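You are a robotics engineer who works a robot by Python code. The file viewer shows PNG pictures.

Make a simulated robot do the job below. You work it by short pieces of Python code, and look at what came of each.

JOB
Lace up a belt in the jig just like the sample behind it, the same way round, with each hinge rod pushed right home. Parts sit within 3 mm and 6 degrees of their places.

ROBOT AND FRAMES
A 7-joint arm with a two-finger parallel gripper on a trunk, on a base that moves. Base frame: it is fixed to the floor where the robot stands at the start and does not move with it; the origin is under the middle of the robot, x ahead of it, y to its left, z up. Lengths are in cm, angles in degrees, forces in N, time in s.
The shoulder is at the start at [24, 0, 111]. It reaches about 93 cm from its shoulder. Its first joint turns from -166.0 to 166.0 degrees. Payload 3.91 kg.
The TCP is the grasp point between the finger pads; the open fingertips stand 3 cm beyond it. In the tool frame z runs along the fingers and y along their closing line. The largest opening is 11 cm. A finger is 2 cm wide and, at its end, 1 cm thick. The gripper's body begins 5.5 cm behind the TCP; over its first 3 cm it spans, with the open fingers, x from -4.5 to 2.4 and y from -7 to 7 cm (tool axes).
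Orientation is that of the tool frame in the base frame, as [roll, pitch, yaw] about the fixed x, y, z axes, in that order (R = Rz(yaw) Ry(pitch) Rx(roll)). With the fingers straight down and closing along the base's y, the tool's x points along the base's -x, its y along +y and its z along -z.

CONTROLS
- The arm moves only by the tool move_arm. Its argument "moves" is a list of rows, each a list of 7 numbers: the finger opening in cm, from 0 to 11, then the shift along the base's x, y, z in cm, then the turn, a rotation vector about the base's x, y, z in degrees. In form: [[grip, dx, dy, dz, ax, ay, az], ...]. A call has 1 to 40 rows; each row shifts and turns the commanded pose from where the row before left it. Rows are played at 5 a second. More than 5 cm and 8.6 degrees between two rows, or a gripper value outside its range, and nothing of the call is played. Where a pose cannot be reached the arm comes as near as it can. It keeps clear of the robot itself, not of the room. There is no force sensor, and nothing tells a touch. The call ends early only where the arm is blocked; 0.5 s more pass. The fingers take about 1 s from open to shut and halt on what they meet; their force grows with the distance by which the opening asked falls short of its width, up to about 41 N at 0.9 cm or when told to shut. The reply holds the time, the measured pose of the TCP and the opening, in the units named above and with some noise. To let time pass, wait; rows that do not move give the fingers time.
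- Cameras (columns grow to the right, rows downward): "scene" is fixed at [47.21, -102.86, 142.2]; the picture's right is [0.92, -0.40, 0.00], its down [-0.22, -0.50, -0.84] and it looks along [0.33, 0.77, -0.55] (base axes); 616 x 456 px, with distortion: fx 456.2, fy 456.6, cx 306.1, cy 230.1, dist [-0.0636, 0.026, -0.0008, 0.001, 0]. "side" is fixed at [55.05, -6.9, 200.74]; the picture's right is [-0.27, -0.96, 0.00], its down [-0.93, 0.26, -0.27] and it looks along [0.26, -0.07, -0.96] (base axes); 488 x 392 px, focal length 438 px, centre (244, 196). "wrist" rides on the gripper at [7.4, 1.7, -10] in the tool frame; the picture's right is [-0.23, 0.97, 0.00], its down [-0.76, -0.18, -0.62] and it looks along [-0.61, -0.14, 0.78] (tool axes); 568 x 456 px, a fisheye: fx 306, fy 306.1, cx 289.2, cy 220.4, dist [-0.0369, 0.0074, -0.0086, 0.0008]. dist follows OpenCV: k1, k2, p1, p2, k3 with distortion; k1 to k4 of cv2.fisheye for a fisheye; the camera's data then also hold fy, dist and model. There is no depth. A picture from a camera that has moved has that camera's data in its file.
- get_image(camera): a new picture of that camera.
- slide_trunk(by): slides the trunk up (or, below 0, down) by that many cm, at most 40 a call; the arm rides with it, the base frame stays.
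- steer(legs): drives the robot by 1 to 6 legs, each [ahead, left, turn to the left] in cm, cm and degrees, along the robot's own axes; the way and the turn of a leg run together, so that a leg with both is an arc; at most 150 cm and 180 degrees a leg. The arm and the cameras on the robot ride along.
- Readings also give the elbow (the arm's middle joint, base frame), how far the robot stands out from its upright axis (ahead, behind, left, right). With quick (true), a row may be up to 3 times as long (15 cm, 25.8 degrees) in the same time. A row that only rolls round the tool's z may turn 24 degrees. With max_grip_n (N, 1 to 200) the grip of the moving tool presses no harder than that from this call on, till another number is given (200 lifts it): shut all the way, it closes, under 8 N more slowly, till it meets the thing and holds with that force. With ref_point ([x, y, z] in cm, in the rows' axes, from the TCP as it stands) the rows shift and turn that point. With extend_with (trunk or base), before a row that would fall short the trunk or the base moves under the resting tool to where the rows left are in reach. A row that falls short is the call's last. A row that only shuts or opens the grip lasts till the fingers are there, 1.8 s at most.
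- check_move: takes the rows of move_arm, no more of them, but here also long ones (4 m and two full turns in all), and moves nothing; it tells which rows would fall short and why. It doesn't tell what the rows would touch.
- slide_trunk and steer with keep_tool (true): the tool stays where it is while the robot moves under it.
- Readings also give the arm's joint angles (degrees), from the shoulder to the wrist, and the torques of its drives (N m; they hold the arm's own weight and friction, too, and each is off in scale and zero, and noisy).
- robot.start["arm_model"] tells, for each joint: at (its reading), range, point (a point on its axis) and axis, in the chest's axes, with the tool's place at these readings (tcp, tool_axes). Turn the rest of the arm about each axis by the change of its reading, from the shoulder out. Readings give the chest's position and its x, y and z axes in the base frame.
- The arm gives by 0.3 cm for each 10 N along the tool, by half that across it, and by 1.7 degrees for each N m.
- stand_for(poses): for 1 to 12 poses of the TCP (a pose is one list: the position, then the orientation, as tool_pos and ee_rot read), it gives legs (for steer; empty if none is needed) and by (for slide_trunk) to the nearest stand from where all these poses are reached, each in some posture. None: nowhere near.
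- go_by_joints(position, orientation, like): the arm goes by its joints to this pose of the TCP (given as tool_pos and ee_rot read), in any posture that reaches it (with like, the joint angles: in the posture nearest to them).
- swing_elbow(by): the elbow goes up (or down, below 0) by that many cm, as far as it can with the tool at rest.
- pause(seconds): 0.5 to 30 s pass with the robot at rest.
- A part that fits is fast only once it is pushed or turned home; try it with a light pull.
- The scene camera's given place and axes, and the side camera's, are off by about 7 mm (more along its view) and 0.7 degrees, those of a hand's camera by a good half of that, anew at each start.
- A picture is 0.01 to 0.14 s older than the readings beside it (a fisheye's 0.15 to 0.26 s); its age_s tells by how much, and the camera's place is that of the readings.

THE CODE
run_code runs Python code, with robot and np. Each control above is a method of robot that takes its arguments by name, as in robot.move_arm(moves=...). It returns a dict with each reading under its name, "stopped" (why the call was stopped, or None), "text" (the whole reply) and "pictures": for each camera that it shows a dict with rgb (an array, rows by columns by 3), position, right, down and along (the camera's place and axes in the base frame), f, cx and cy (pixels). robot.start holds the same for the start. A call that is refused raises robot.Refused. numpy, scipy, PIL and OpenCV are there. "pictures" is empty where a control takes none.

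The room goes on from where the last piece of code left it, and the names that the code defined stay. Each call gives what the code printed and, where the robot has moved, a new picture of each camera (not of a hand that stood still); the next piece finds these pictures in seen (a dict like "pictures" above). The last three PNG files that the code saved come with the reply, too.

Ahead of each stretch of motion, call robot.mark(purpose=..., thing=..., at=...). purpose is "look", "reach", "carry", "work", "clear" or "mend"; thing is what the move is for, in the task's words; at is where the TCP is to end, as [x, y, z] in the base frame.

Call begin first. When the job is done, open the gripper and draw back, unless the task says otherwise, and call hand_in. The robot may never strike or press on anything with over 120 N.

Request:
begin()

```text
The code runs in /workdir/runs/start0.
clock: 0.0
tool_pos: [54.73, -9.48, 109.3]
ee_rot: [-180.0, 0.0, -179.9]
gripper_width: 11.0
joint angles: [-48.7, 99.0, 60.6, 129.2, 63.6, 106.1, 93.4]
joint torques: [0.56, 12.94, -7.17, -2.79, 0.11, 0.12, -0.12]
elbow: [49.46, 24.73, 118.3]
trunk travel left (down, up): [-62.5, 5.7]
robot x, y, heading: [0.08, -0.21, -0.0]
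stands out: [59.7, 34.0, 34.0, 34.0]
chest position: [14.03, -0.05, 111.01]
chest axes: [[1.0, 0.0, 0.0], [0.0, 1.0, 0.0], [0.0, 0.0, 1.0]]
at 0 s; pictures: scene, wrist, side
```

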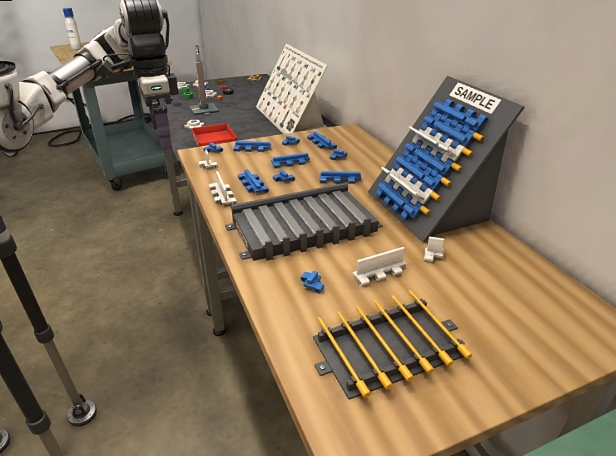

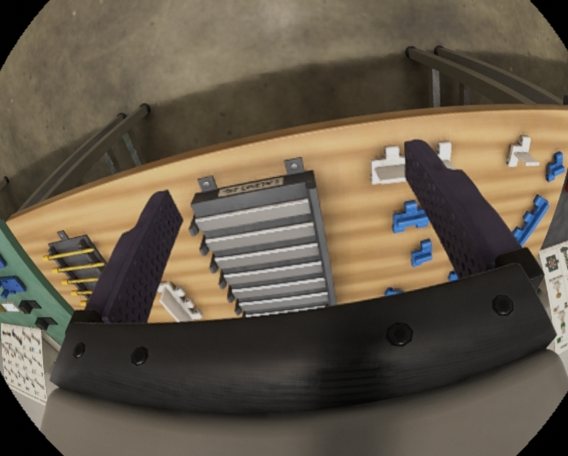

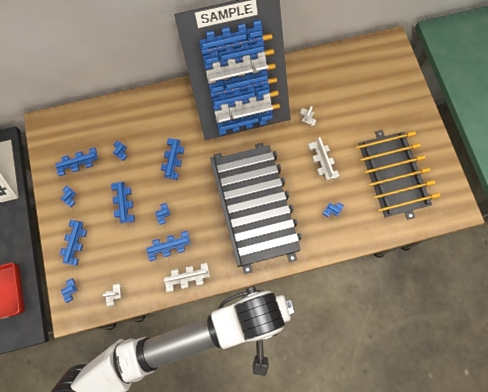

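```python
import numpy as np, cv2, json
from PIL import Image
print(robot.start.keys())
for k,v in robot.start.items():
    if k!='pictures': print(k, v)
for c,p in robot.start['pictures'].items():
    print(c,{k:v for k,v in p.items() if k!='rgb'})
P0=robot.start['pictures']
def crop(img,x0,y0,x1,y1,s,name):
    im=Image.fromarray(img[y0:y1,x0:x1]).resize(((x1-x0)*s,(y1-y0)*s),Image.BICUBIC); im.save(name)
crop(P0['scene']['rgb'],350,60,540,250,6,'a.png')
crop(P0['side']['rgb'],165,0,325,150,7,'b.png')
crop(P0['side']['rgb'],30,110,330,330,4,'c.png')
```

```text
dict_keys(['stopped', 'text', 'clock', 'tool_pos', 'ee_rot', 'gripper_width', 'joint angles', 'joint torques', 'elbow', 'trunk travel left (down, up)', 'robot x, y, heading', 'stands out', 'chest position', 'chest axes', 'pictures', 'arm_model'])
stopped None
text clock: 0.0
tool_pos: [54.73, -9.48, 109.3]
ee_rot: [-180.0, 0.0, -179.9]
gripper_width: 11.0
joint angles: [-48.7, 99.0, 60.6, 129.2, 63.6, 106.1, 93.4]
joint torques: [0.56, 12.94, -7.17, -2.79, 0.11, 0.12, -0.12]
elbow: [49.46, 24.73, 118.3]
trunk travel left (down, up): [-62.5, 5.7]
robot x, y, heading: [0.08, -0.21, -0.0]
stands out: [59.7, 34.0, 34.0, 34.0]
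chest position: [14.03, -0.05, 111.01]
chest axes: [[1.0, 0.0, 0.0], [0.0, 1.0, 0.0], [0.0, 0.0, 1.0]]
clock 0.0
tool_pos [54.73, -9.48, 109.3]
ee_rot [-180.0, 0.0, -179.9]
gripper_width 11.0
joint angles [-48.7, 99.0, 60.6, 129.2, 63.6, 106.1, 93.4]
joint torques [0.56, 12.94, -7.17, -2.79, 0.11, 0.12, -0.12]
elbow [49.46, 24.73, 118.3]
trunk travel left (down, up) [-62.5, 5.7]
robot x, y, heading [0.08, -0.21, -0.0]
stands out [59.7, 34.0, 34.0, 34.0]
chest position [14.03, -0.05, 111.01]
chest axes [[1.0, 0.0, 0.0], [0.0, 1.0, 0.0], [0.0, 0.0, 1.0]]
arm_model {'at': [-48.71, 98.97, 60.6, 129.19, 63.6, 106.1, 93.36], 'range': [[-164.0, 164.0], [-66.0, 124.0], [-147.0, 147.0], [2.0, 147.0], [-164.0, 164.0], [-115.0, 115.0], [-172.0, 172.0]], 'point': [[10.0, 0.0, 10.0], [10.0, 0.0, 0.0], [17.04, 8.02, 1.68], [35.59, 24.49, 7.32], [39.37, 14.06, 12.03], [40.75, -9.42, 18.81], [40.75, -9.42, 11.81]], 'axis': [[0.0, 0.0, -1.0], [0.7514, -0.6598, 0.0], [0.6517, 0.7422, 0.1559], [0.4585, -0.2219, -0.8605], [0.0564, -0.9591, 0.2773], [0.9983, 0.0587, 0.0], [0.0, 0.0, -1.0]], 'slides': [False, False, False, False, False, False, False], 'tcp': [40.75, -9.42, -1.69], 'tool_axes': [[-1.0, 0.0, 0.0], [0.0, 1.0, 0.0], [0.0, 0.0, -1.0]]}
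scene {'position': array([  47.21, -102.86,  142.2 ]), 'right': array([ 0.918 , -0.3966,  0.    ]), 'down': array([-0.218 , -0.5046, -0.8353]), 'along': array([ 0.3313,  0.7668, -0.5497]), 'f': 456.2, 'cx': 306.1, 'cy': 230.1, 'fy': 456.6, 'dist': array([-0.0636,  0.026 , -0.0008,  0.001 ,  0.    ]), 'model': 'radial', 'age_s': 0.115}
wrist {'position': array([ 47.41,  -7.72, 119.37]), 'right': array([ 2.276e-01,  9.737e-01, -1.000e-04]), 'down': array([ 0.7615, -0.178 ,  0.6232]), 'along': array([ 0.6068, -0.142 , -0.7821]), 'f': 306.0, 'cx': 289.2, 'cy': 220.4, 'fy': 306.1, 'dist': array([-0.0369,  0.0074, -0.0086,  0.0008]), 'model': 'fisheye', 'age_s': 0.184}
side {'position': array([ 55.05,  -6.9 , 200.74]), 'right': array([-0.2693, -0.9631,  0.    ]), 'down': array([-0.927 ,  0.2592, -0.271 ]), 'along': array([ 0.261 , -0.073 , -0.9626]), 'f': 437.9, 'cx': 244.0, 'cy': 196.0, 'age_s': 0.095}
at 0 s; pictures: a.png, b.png, c.png
```

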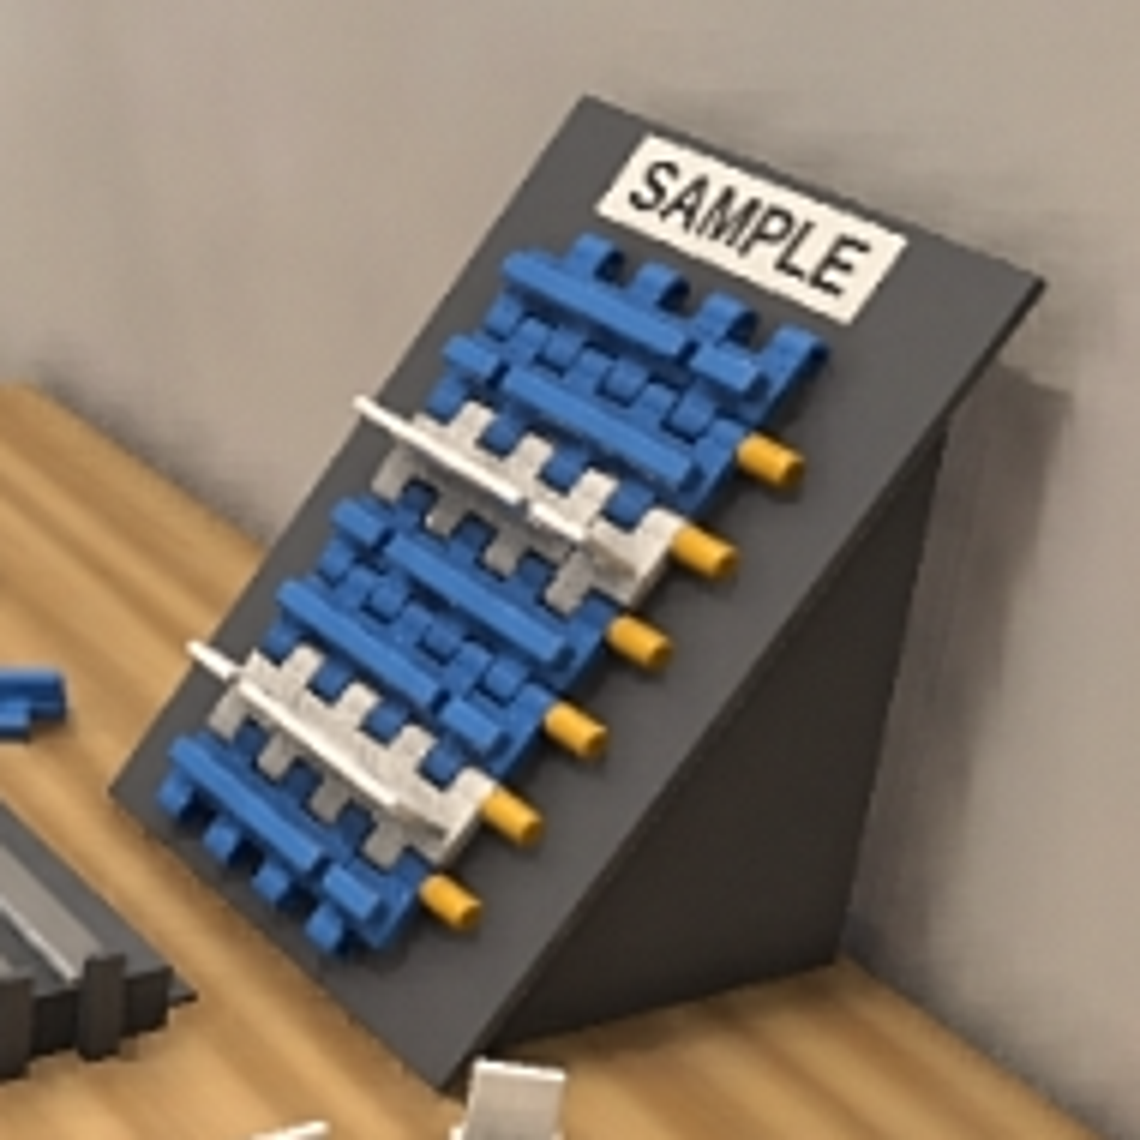

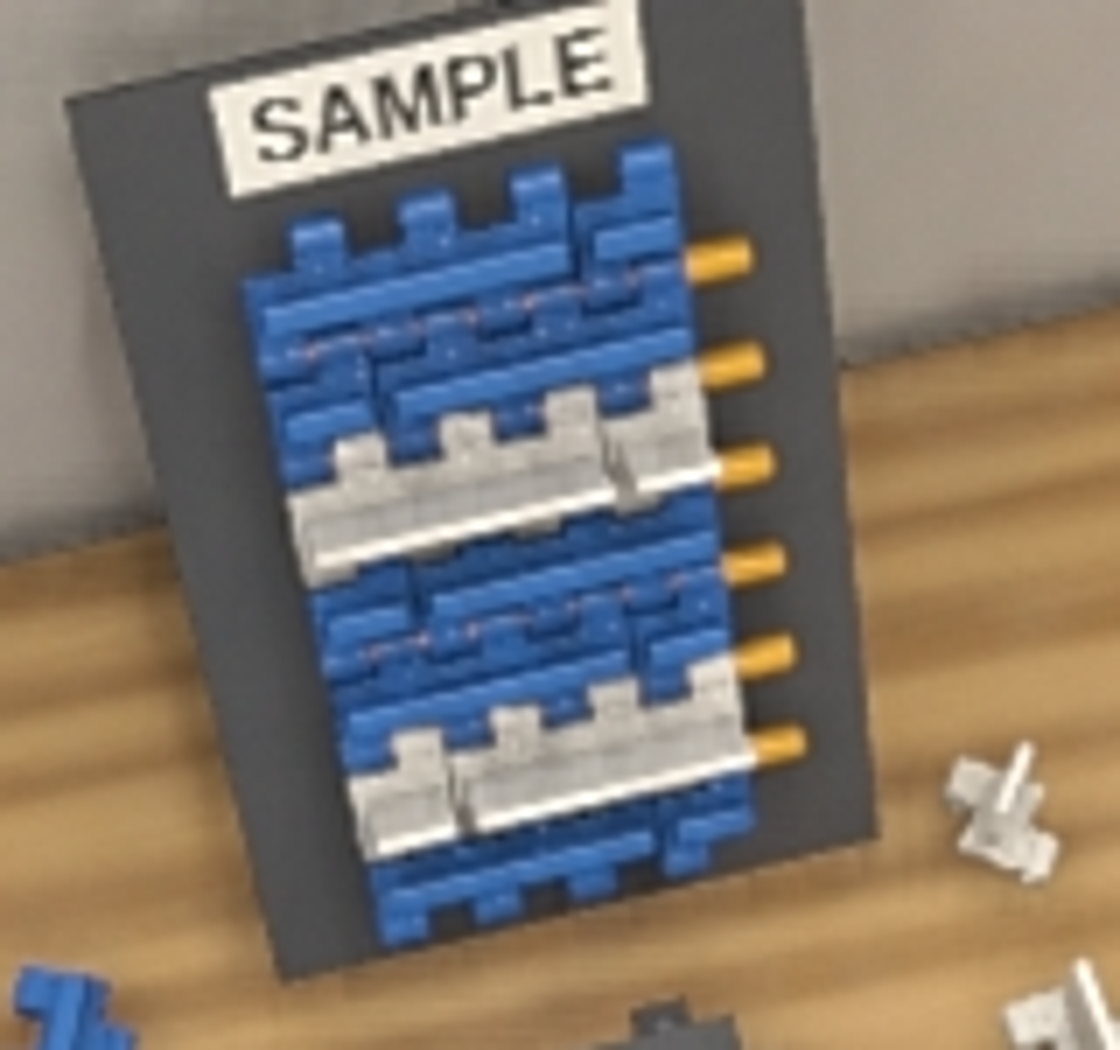

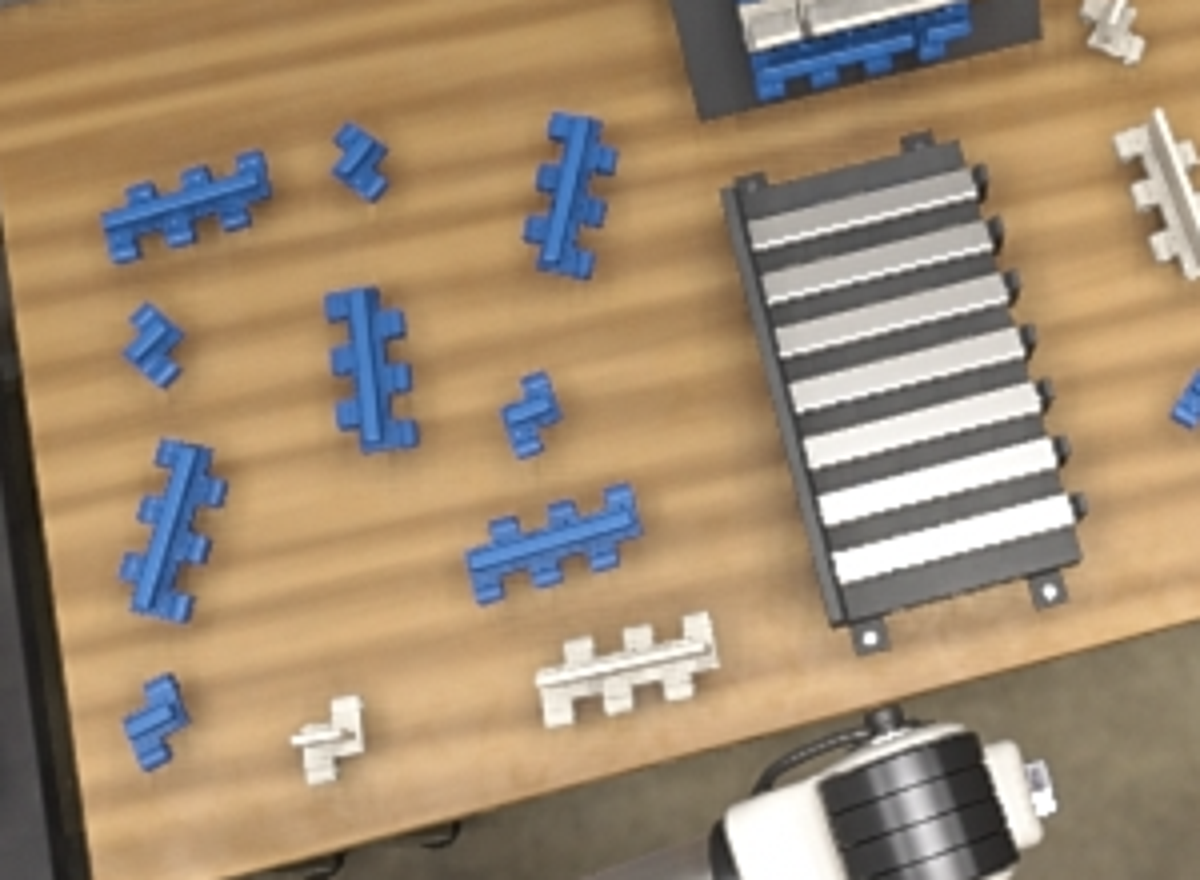

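```python
def grab(cam,n=8):
    ims=[];ps=[]
    for i in range(n):
        r=robot.get_image(camera=cam); p=r['pictures'][cam]; ims.append(p['rgb'].astype(np.float32)); ps.append(p)
    q=dict(ps[-1]); q['avg']=np.mean(ims,0); q['rgb']=np.clip(q['avg']+.5,0,255).astype(np.uint8); q['all']=ps; q['reply']={k:v for k,v in r.items() if k!='pictures'}
    return q
S0={c:grab(c,8) for c in ['scene','side','wrist']}
print(S0['wrist']['reply'])
for p in S0['wrist']['all']: print(p['position'],p['along'],p['right'])
def crop(img,x0,y0,x1,y1,s,name,grid=0,gamma=1.0):
    a=img[y0:y1,x0:x1].astype(np.float32)
    a=255*(np.clip(a,0,255)/255)**gamma
    im=np.clip(cv2.resize(a,None,fx=s,fy=s,interpolation=cv2.INTER_CUBIC),0,255).astype(np.uint8).copy()
    if grid:
        for x in range((x0//grid+1)*grid,x1,grid):
            X=int((x-x0+.5)*s); cv2.line(im,(X,0),(X,8),(255,0,0),1); cv2.putText(im,str(x),(X-12,20),0,0.4,(255,0,0),1)
        for y in range((y0//grid+1)*grid,y1,grid):
            Y=int((y-y0+.5)*s); cv2.line(im,(0,Y),(8,Y),(255,0,0),1); cv2.putText(im,str(y),(10,Y+4),0,0.4,(255,0,0),1)
    if name: Image.fromarray(im).save(name)
    return im
crop(S0['scene']['avg'],190,120,400,280,6,'a.png',10,0.8)
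crop(S0['scene']['avg'],290,225,490,410,6,'b.png',10,0.8)
crop(S0['wrist']['avg'],170,130,370,330,6,'c.png',10,0.8)
```

```text
{'stopped': None, 'text': 'taken', 'taken': ''}
[ 47.41  -7.72 119.37] [ 0.6068 -0.142  -0.7821] [ 2.276e-01  9.737e-01 -1.000e-04]
[ 47.41  -7.72 119.37] [ 0.6068 -0.142  -0.7821] [ 2.276e-01  9.737e-01 -1.000e-04]
[ 47.41  -7.72 119.37] [ 0.6068 -0.142  -0.7821] [ 2.276e-01  9.737e-01 -1.000e-04]
[ 47.41  -7.72 119.37] [ 0.6068 -0.142  -0.7821] [ 2.276e-01  9.737e-01 -1.000e-04]
[ 47.41  -7.72 119.37] [ 0.6068 -0.142  -0.7821] [ 2.276e-01  9.737e-01 -1.000e-04]
[ 47.41  -7.72 119.37] [ 0.6068 -0.142  -0.7821] [ 2.276e-01  9.737e-01 -1.000e-04]
[ 47.41  -7.72 119.37] [ 0.6068 -0.142  -0.7821] [ 2.276e-01  9.737e-01 -1.000e-04]
[ 47.41  -7.72 119.37] [ 0.6068 -0.142  -0.7821] [ 2.276e-01  9.737e-01 -1.000e-04]
at 0 s; pictures: a.png, b.png, c.png
```

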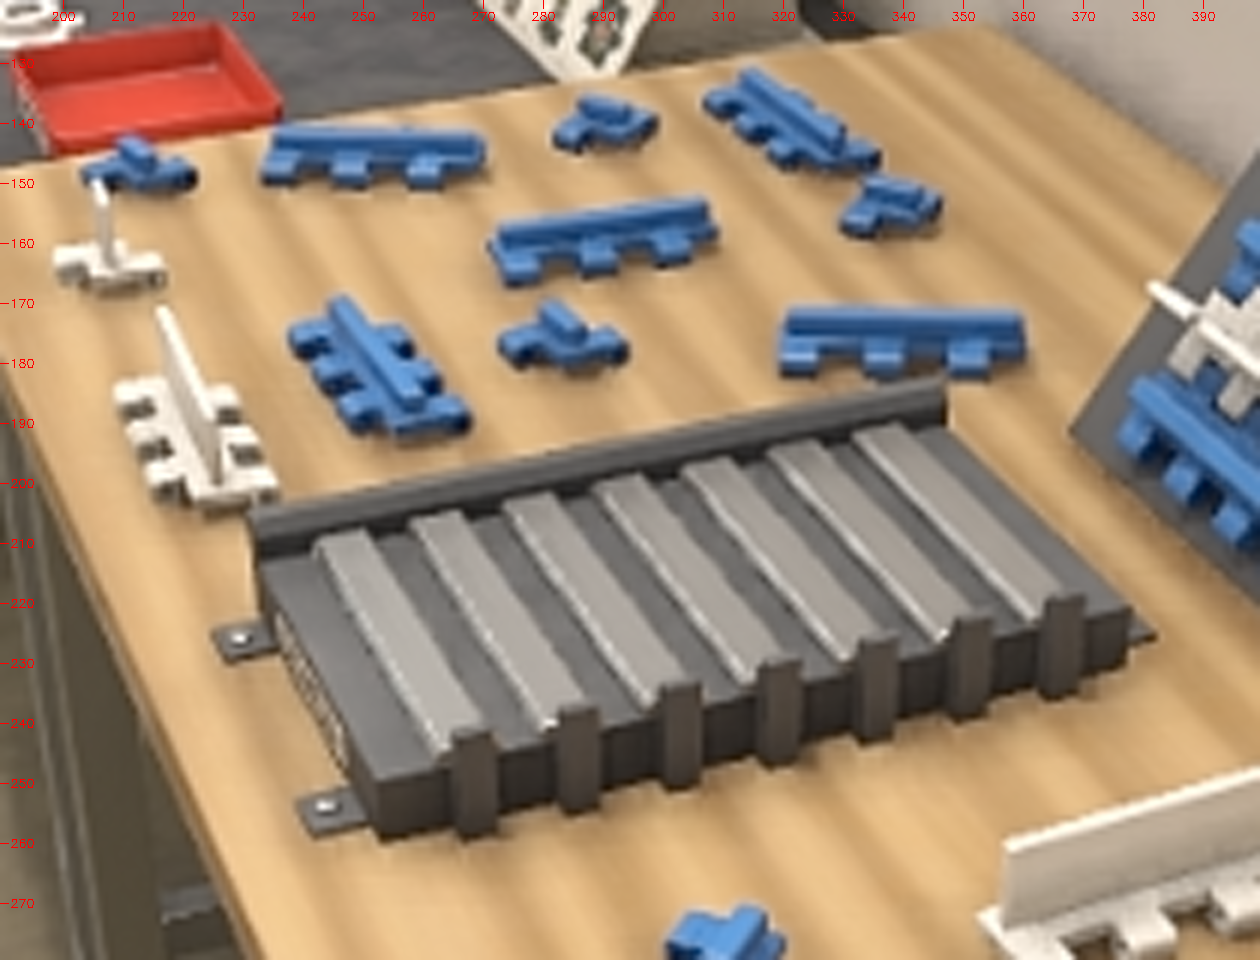

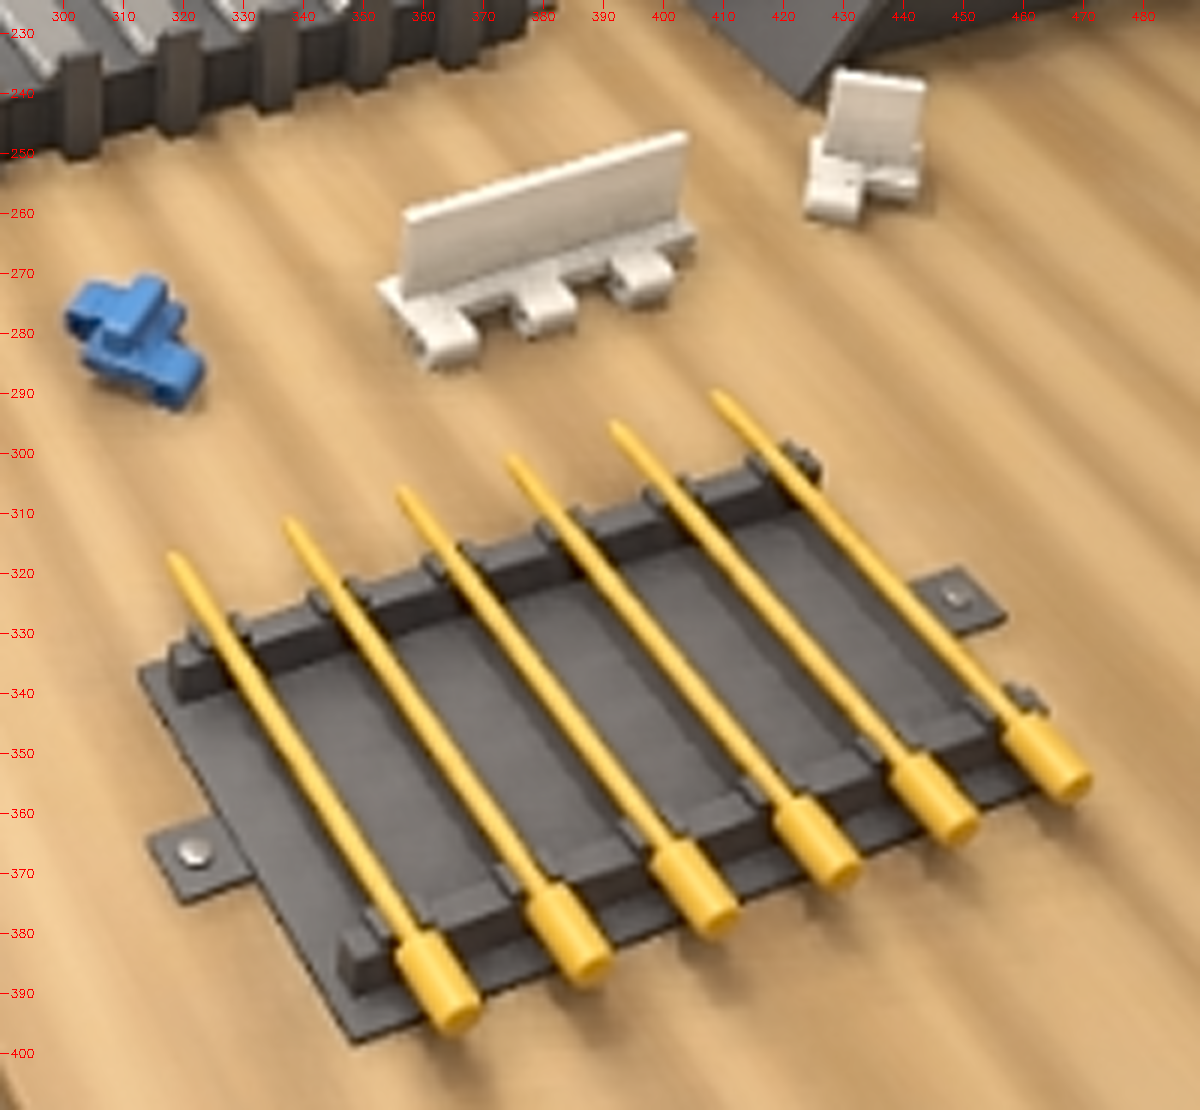

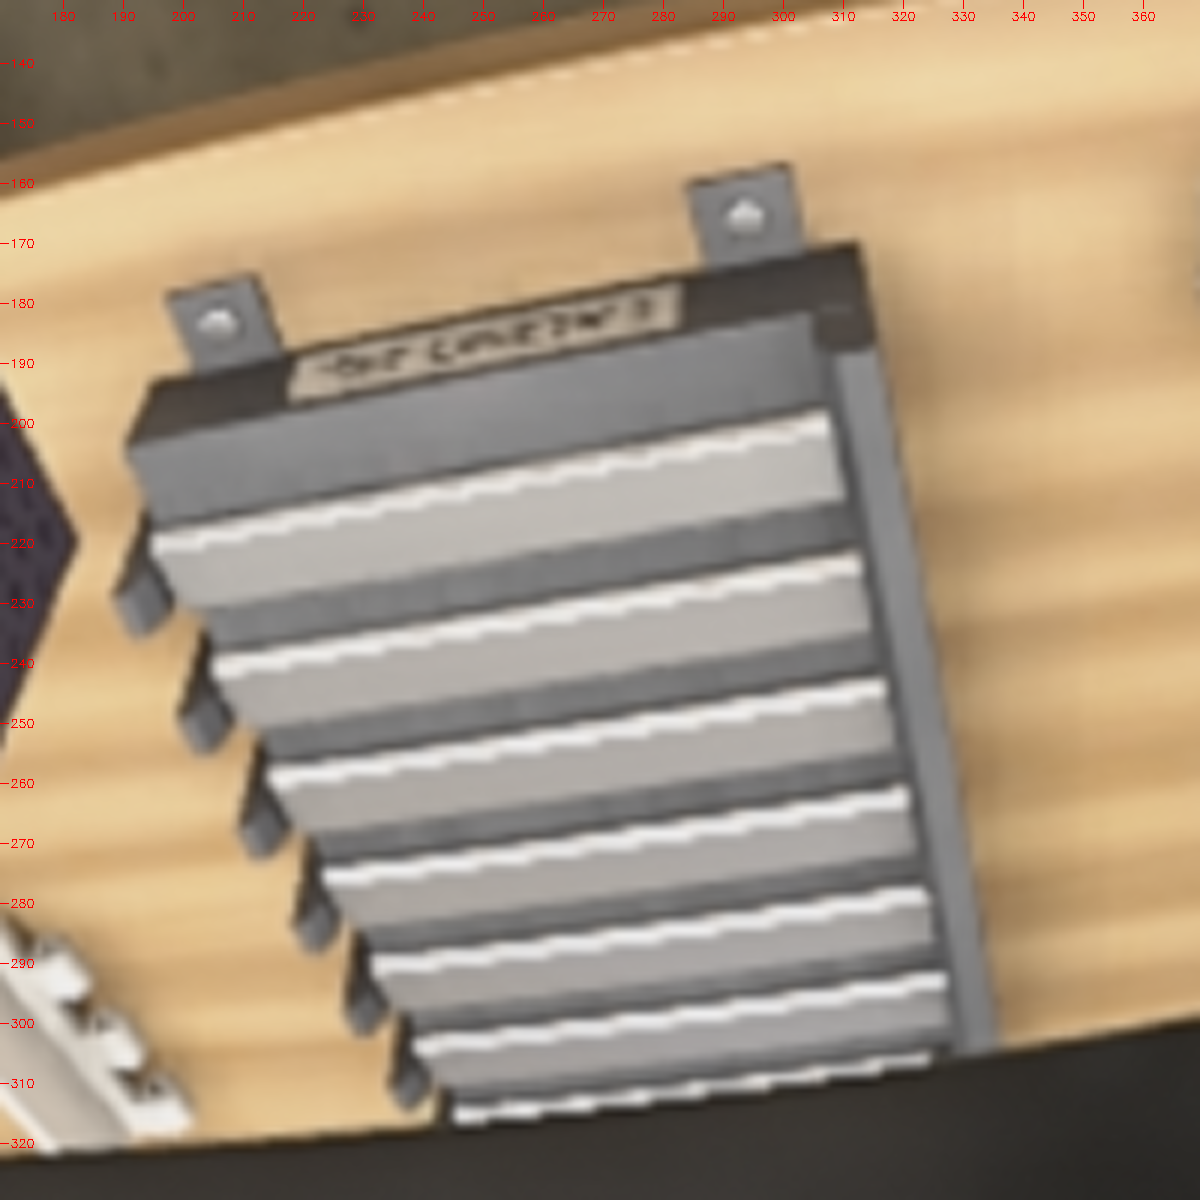

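```python
from scipy.spatial.transform import Rotation as Rot
from scipy.optimize import least_squares
class Cam:
    def __init__(s,p,pos=None,R=None):
        s.pos=np.array(p['position'],float) if pos is None else pos
        if R is None:
            R=np.array([p['right'],p['down'],p['along']],float).T
            u,_,vt=np.linalg.svd(R); R=u@vt
        s.R=R; s.p=p
        s.f=p['f']; s.fy=p.get('fy',p['f']); s.cx=p['cx']; s.cy=p['cy']; s.model=p.get('model','pin'); s.dist=np.array(p.get('dist',[0,0,0,0,0]),float)
    def adj(s,d):
        return Cam(s.p,s.pos+s.R@np.array(d[:3]),s.R@Rot.from_rotvec(np.radians(d[3:6])).as_matrix())
    def proj(s,X):
        X=np.asarray(X,float); c=(X-s.pos)@s.R
        if s.model=='fisheye':
            r=np.hypot(c[...,0],c[...,1])+1e-12; th=np.arctan2(r,c[...,2]); k=s.dist; t2=th*th
            td=th*(1+t2*(k[0]+t2*(k[1]+t2*(k[2]+t2*k[3])))); x=c[...,0]/r*td; y=c[...,1]/r*td
        else:
            x=c[...,0]/c[...,2]; y=c[...,1]/c[...,2]; k=s.dist; r2=x*x+y*y; g=1+r2*(k[0]+r2*(k[1]+r2*k[4]))
            x,y=x*g+2*k[2]*x*y+k[3]*(r2+2*x*x), y*g+k[2]*(r2+2*y*y)+2*k[3]*x*y
        return np.stack([s.f*x+s.cx,s.fy*y+s.cy],-1)
    def ray(s,uv):
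        uv=np.asarray(uv,float); x=(uv[...,0]-s.cx)/s.f; y=(uv[...,1]-s.cy)/s.fy; k=s.dist
        if s.model=='fisheye':
            td=np.hypot(x,y)+1e-12; th=td.copy()
            for i in range(12):
                t2=th*th; th=td/(1+t2*(k[0]+t2*(k[1]+t2*(k[2]+t2*k[3]))))
            d=np.stack([x/td*np.sin(th),y/td*np.sin(th),np.cos(th)],-1)
        else:
            x0,y0=x.copy(),y.copy()
            for i in range(12):
                r2=x*x+y*y; g=1+r2*(k[0]+r2*(k[1]+r2*k[4]))
                x,y=(x0-(2*k[2]*x*y+k[3]*(r2+2*x*x)))/g,(y0-(k[2]*(r2+2*y*y)+2*k[3]*x*y))/g
            d=np.stack([x,y,np.ones_like(x)],-1); d/=np.linalg.norm(d,axis=-1,keepdims=True)
        return d@s.R.T
    def onz(s,uv,z):
        d=s.ray(uv); t=(z-s.pos[2])/d[...,2]; return s.pos+d*t[...,None]
def tri(obs):
    A=np.zeros((3,3));b=np.zeros(3)
    for c,uv in obs:
        d=c.ray(np.array(uv,float)); M=np.eye(3)-np.outer(d,d); A+=M; b+=M@c.pos
    X=np.linalg.solve(A,b)
    return X,[np.round(c.proj(X)-uv,1) for c,uv in obs]
np.set_printoptions(precision=2,suppress=True,linewidth=160)
C0={k:Cam(v) for k,v in S0.items()}
crop(S0['side']['avg'],200,130,350,285,8,'a.png',10,0.9)
crop(S0['side']['avg'],340,115,455,230,10,'b.png',10,0.9)
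crop(S0['wrist']['avg'],360,125,568,305,6,'c.png',10,0.9)
```

```text
at 0 s; pictures: a.png, b.png, c.png
```

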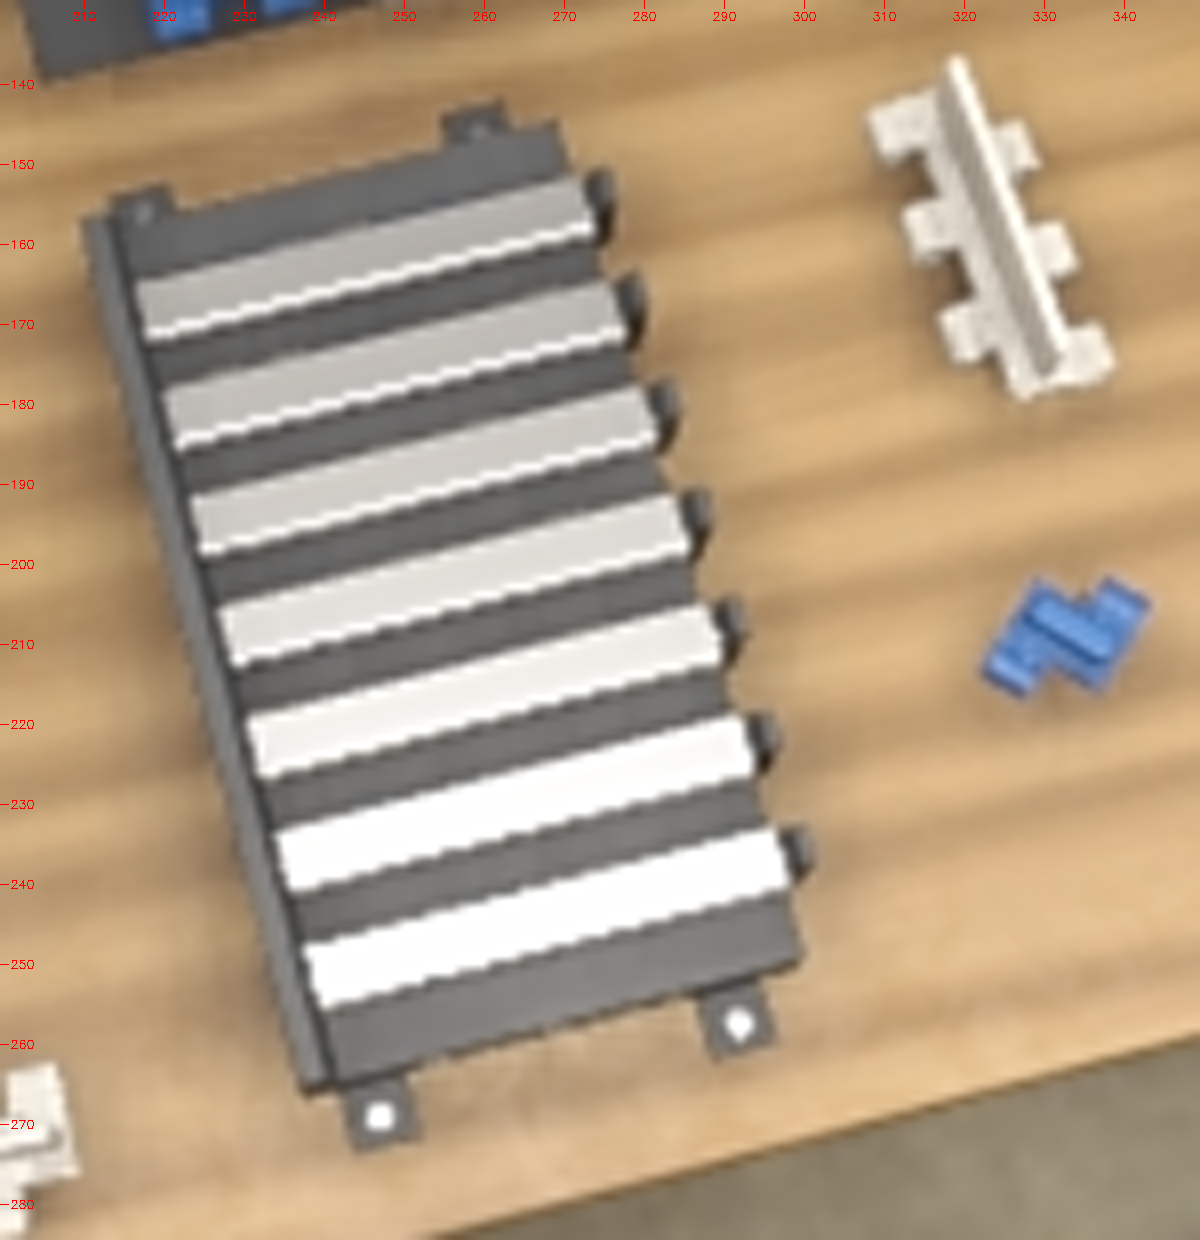

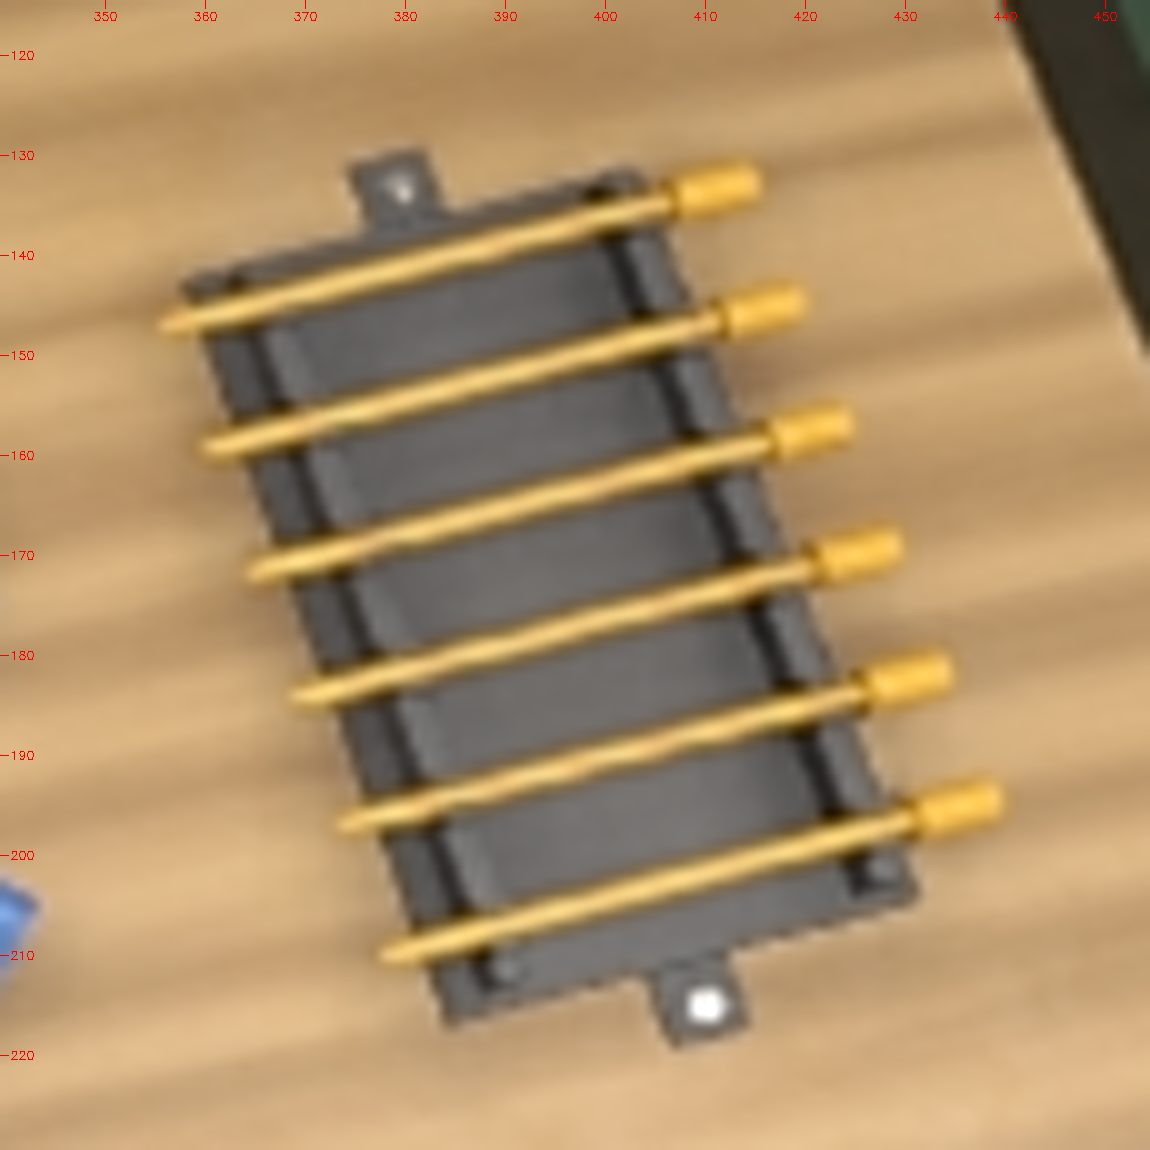

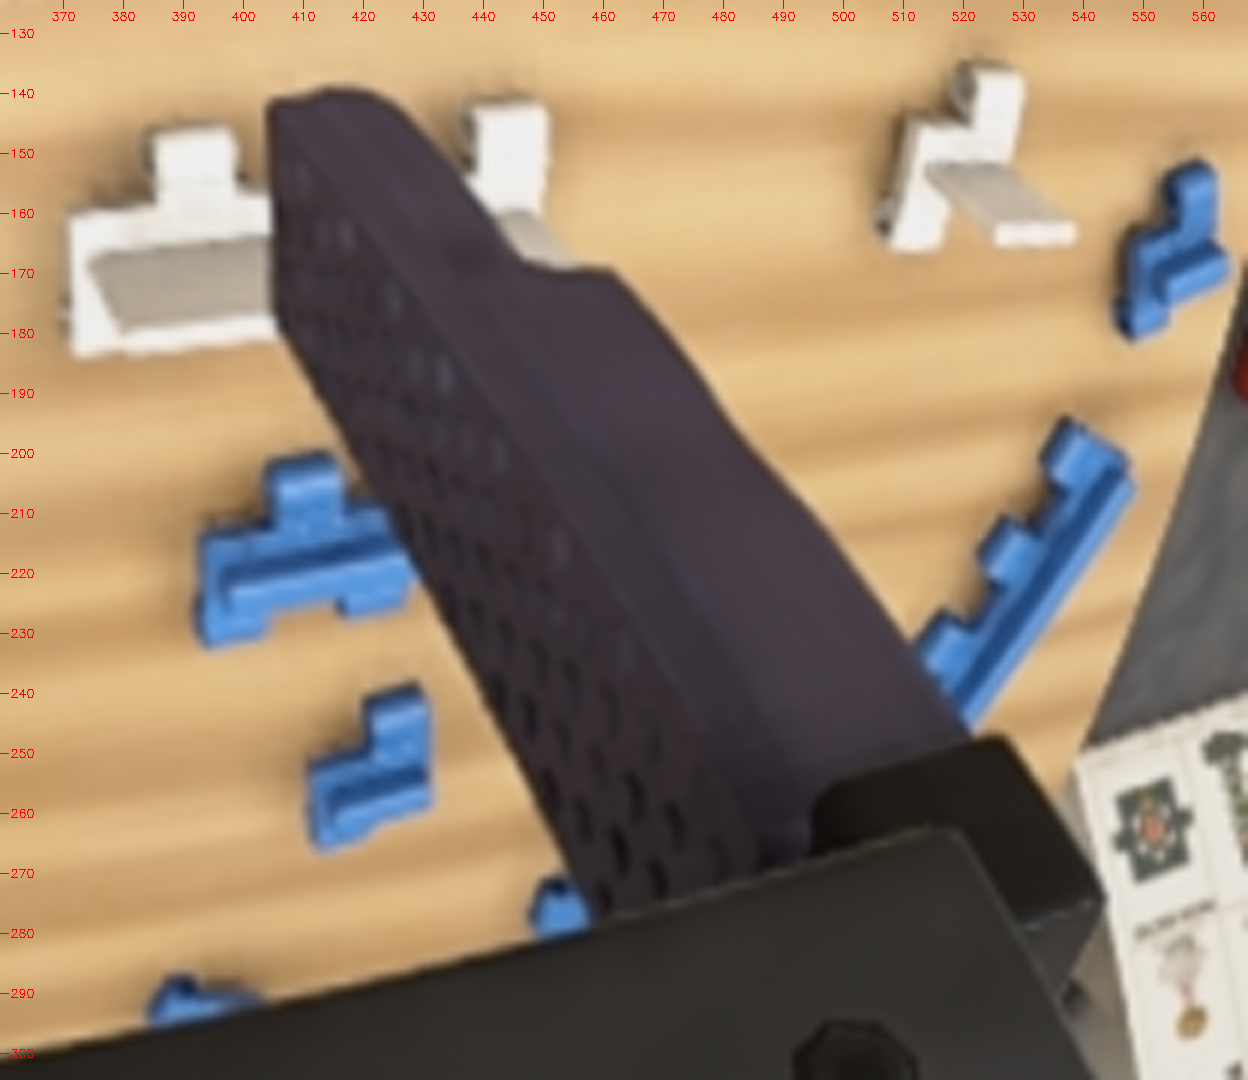

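```python
pts={
'scrL':dict(scene=(229.5,225.8),side=(247,269),wrist=(293.7,165.5)),
'scrR':dict(scene=(244,253.8),side=(291.9,257.4),wrist=(205.8,183.5)),
'jigNRtop':dict(scene=(252.5,249.7),side=(299.8,249.5),wrist=(190.5,203.5)),
'jigFRtop':dict(scene=(378,220.5),side=(269,144.3)),
'fenceNLtop':dict(scene=(231,204),side=(236.5,265),wrist=(315.5,187)),
'fenceFLtop':dict(scene=(345,182),side=(209.5,156.7)),
'trayScrN':dict(scene=(322,366.5),side=(410,215)),
'trayScrF':dict(scene=(449,324),side=(379.7,133.3)),
'rod1tip':dict(scene=(318,316.7),side=(377.5,210)),
'rod6tip':dict(scene=(408.5,290),side=(355.3,147)),
'rod1end':dict(scene=(366,393.5),side=(439.5,194.3)),
'rod6end':dict(scene=(468.3,355),side=(415.5,132.7)),
'stop1':dict(scene=(268.6,241.3),side=(299.5,235),wrist=(193,231)),
'stop7':dict(scene=(366.6,219),side=(274.5,152.7)),
'wflightA':dict(scene=(357.3,260.3),side=(332,173)),
'wflightB':dict(scene=(403.5,247),side=(319,137)),
'sampleBL':dict(scene=(368,191.5),side=(204.7,139.7)),
'sampleBR':dict(scene=(423.3,241.3),side=(290,119)),
'sampleTL':dict(scene=(447,75.5),side=(174,14)),
}
for k,v in pts.items():
    X,e=tri([(C0[c],np.array(uv)) for c,uv in v.items()]); print(k,X,e)
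```

```text
scrL [ 66.9  -11.34  82.94] [array([0.7, 0.2]), array([1.1, 1.2]), array([2.3, 1.4])]
scrR [ 66.59 -23.92  83.24] [array([0.2, 0.1]), array([1.7, 1. ]), array([3.2, 1.5])]
jigNRtop [ 67.86 -26.28  85.55] [array([-0.2,  0.1]), array([1.8, 0.7]), array([3.4, 1.3])]
jigFRtop [ 98.83 -26.47  85.38] [array([ 0.9, -0.4]), array([-0.1,  0.8])]
fenceNLtop [68.25 -8.88 87.26] [array([0.3, 0.5]), array([1.1, 0.9]), array([2.7, 1.9])]
fenceFLtop [98.97 -9.29 87.3 ] [array([ 0.9, -0.4]), array([-0. ,  0.9])]
trayScrN [ 69.31 -58.44  83.03] [array([ 0.5, -0.2]), array([0. , 0.3])]
trayScrF [ 94.48 -58.91  83.01] [array([ 0.6, -0.2]), array([-0.1,  0.4])]
rod1tip [ 72.69 -49.55  85.01] [array([ 0.8, -0.2]), array([0. , 0.5])]
rod6tip [ 91.63 -49.86  84.98] [array([ 1. , -0.4]), array([-0.1,  0.7])]
rod1end [ 72.28 -67.34  85.35] [array([ 0.6, -0.2]), array([0. , 0.3])]
rod6end [ 91.04 -67.68  85.47] [array([ 0.9, -0.3]), array([-0.1,  0.5])]
stop1 [ 71.35 -27.05  87.27] [array([0.1, 0. ]), array([1.7, 0.7]), array([3.1, 1. ])]
stop7 [ 95.39 -26.96  86.93] [array([ 1.1, -0.4]), array([-0.,  1.])]
wflightA [ 85.47 -40.35  87.31] [array([ 0.7, -0.2]), array([-0. ,  0.5])]
wflightB [ 96.47 -40.23  87.38] [array([ 0.8, -0.3]), array([-0.1,  0.6])]
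sampleBL [106.15  -9.36  82.97] [array([ 0.8, -0.3]), array([-0. ,  0.8])]
sampleBR [105.82 -35.11  82.98] [array([ 0.6, -0.3]), array([-0.1,  0.5])]
sampleTL [126.63  -9.59 112.14] [array([ 0.8, -0.5]), array([-0.1,  1. ])]
at 0 s; pictures: none, as the robot has not moved
```

```python
import time,os
print(os.cpu_count())
rough={'BL1':(168,245),'BL2':(122,202),'BL3':(173,158),'BL4':(73,243),'BL5':(77,160),'BS1':(163,213),'BS2':(120,150),'BS3':(68,195),'BS4':(68,290),'BS5':(333,209),'WL1':(187,276.5),'WL2':(323.5,159.5),'WS1':(112,294.5),'WS2':(308,116)}
for k,uv in rough.items(): print(k,C0['side'].onz(np.array(uv,float),84.2))
def topview(cam,img,x0,x1,y0,y1,z,s=20,grid=True):
    xs=np.arange(x1,x0,-1/s); ys=np.arange(y1,y0,-1/s)
    X,Y=np.meshgrid(xs,ys,indexing='ij'); uv=cam.proj(np.stack([X,Y,np.full_like(X,z)],-1)).astype(np.float32)
    im=np.clip(cv2.remap(img.astype(np.float32),uv[...,0],uv[...,1],cv2.INTER_CUBIC),0,255).astype(np.uint8).copy()
    if grid:
        st=5 if s<30 else 2
        for x in range(int(np.ceil(x0/st))*st,int(x1)+1,st):
            v=int(round((x1-x)*s)); cv2.line(im,(0,v),(10,v),(255,0,0),1); cv2.putText(im,str(x),(12,v+4),0,0.4,(255,0,0),1)
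        for y in range(int(np.ceil(y0/st))*st,int(y1)+1,st):
            u=int(round((y1-y)*s)); cv2.line(im,(u,0),(u,10),(255,0,0),1); cv2.putText(im,str(y),(u-10,22),0,0.4,(255,0,0),1)
    return im
Image.fromarray(topview(C0['side'],S0['side']['avg'],58,122,-72,48,84.2,13)).save('a.png')
crop(S0['scene']['avg'],295,230,450,300,10,'b.png',10,1.0)
crop(S0['scene']['avg'],195,140,305,210,14,'c.png',10,1.0)
```

```text
2
BL1 [78.99  7.56 84.2 ]
BL2 [94.04 17.09 84.2 ]
BL3 [102.84   0.63  84.2 ]
BL4 [86.39 31.99 84.2 ]
BL5 [109.57  26.93  84.2 ]
BS1 [87.96  6.9  84.2 ]
BS2 [109.27  14.62  84.2 ]
BS3 [100.04  31.08  84.2 ]
BS4 [74.49 35.31 84.2 ]
BS5 [ 76.51 -38.24  84.2 ]
WL1 [69.51  4.61 84.2 ]
WL2 [ 90.93 -40.3   84.2 ]
WS1 [70.27 24.48 84.2 ]
WS2 [104.95 -40.23  84.2 ]
at 0 s; pictures: a.png, b.png, c.png
```

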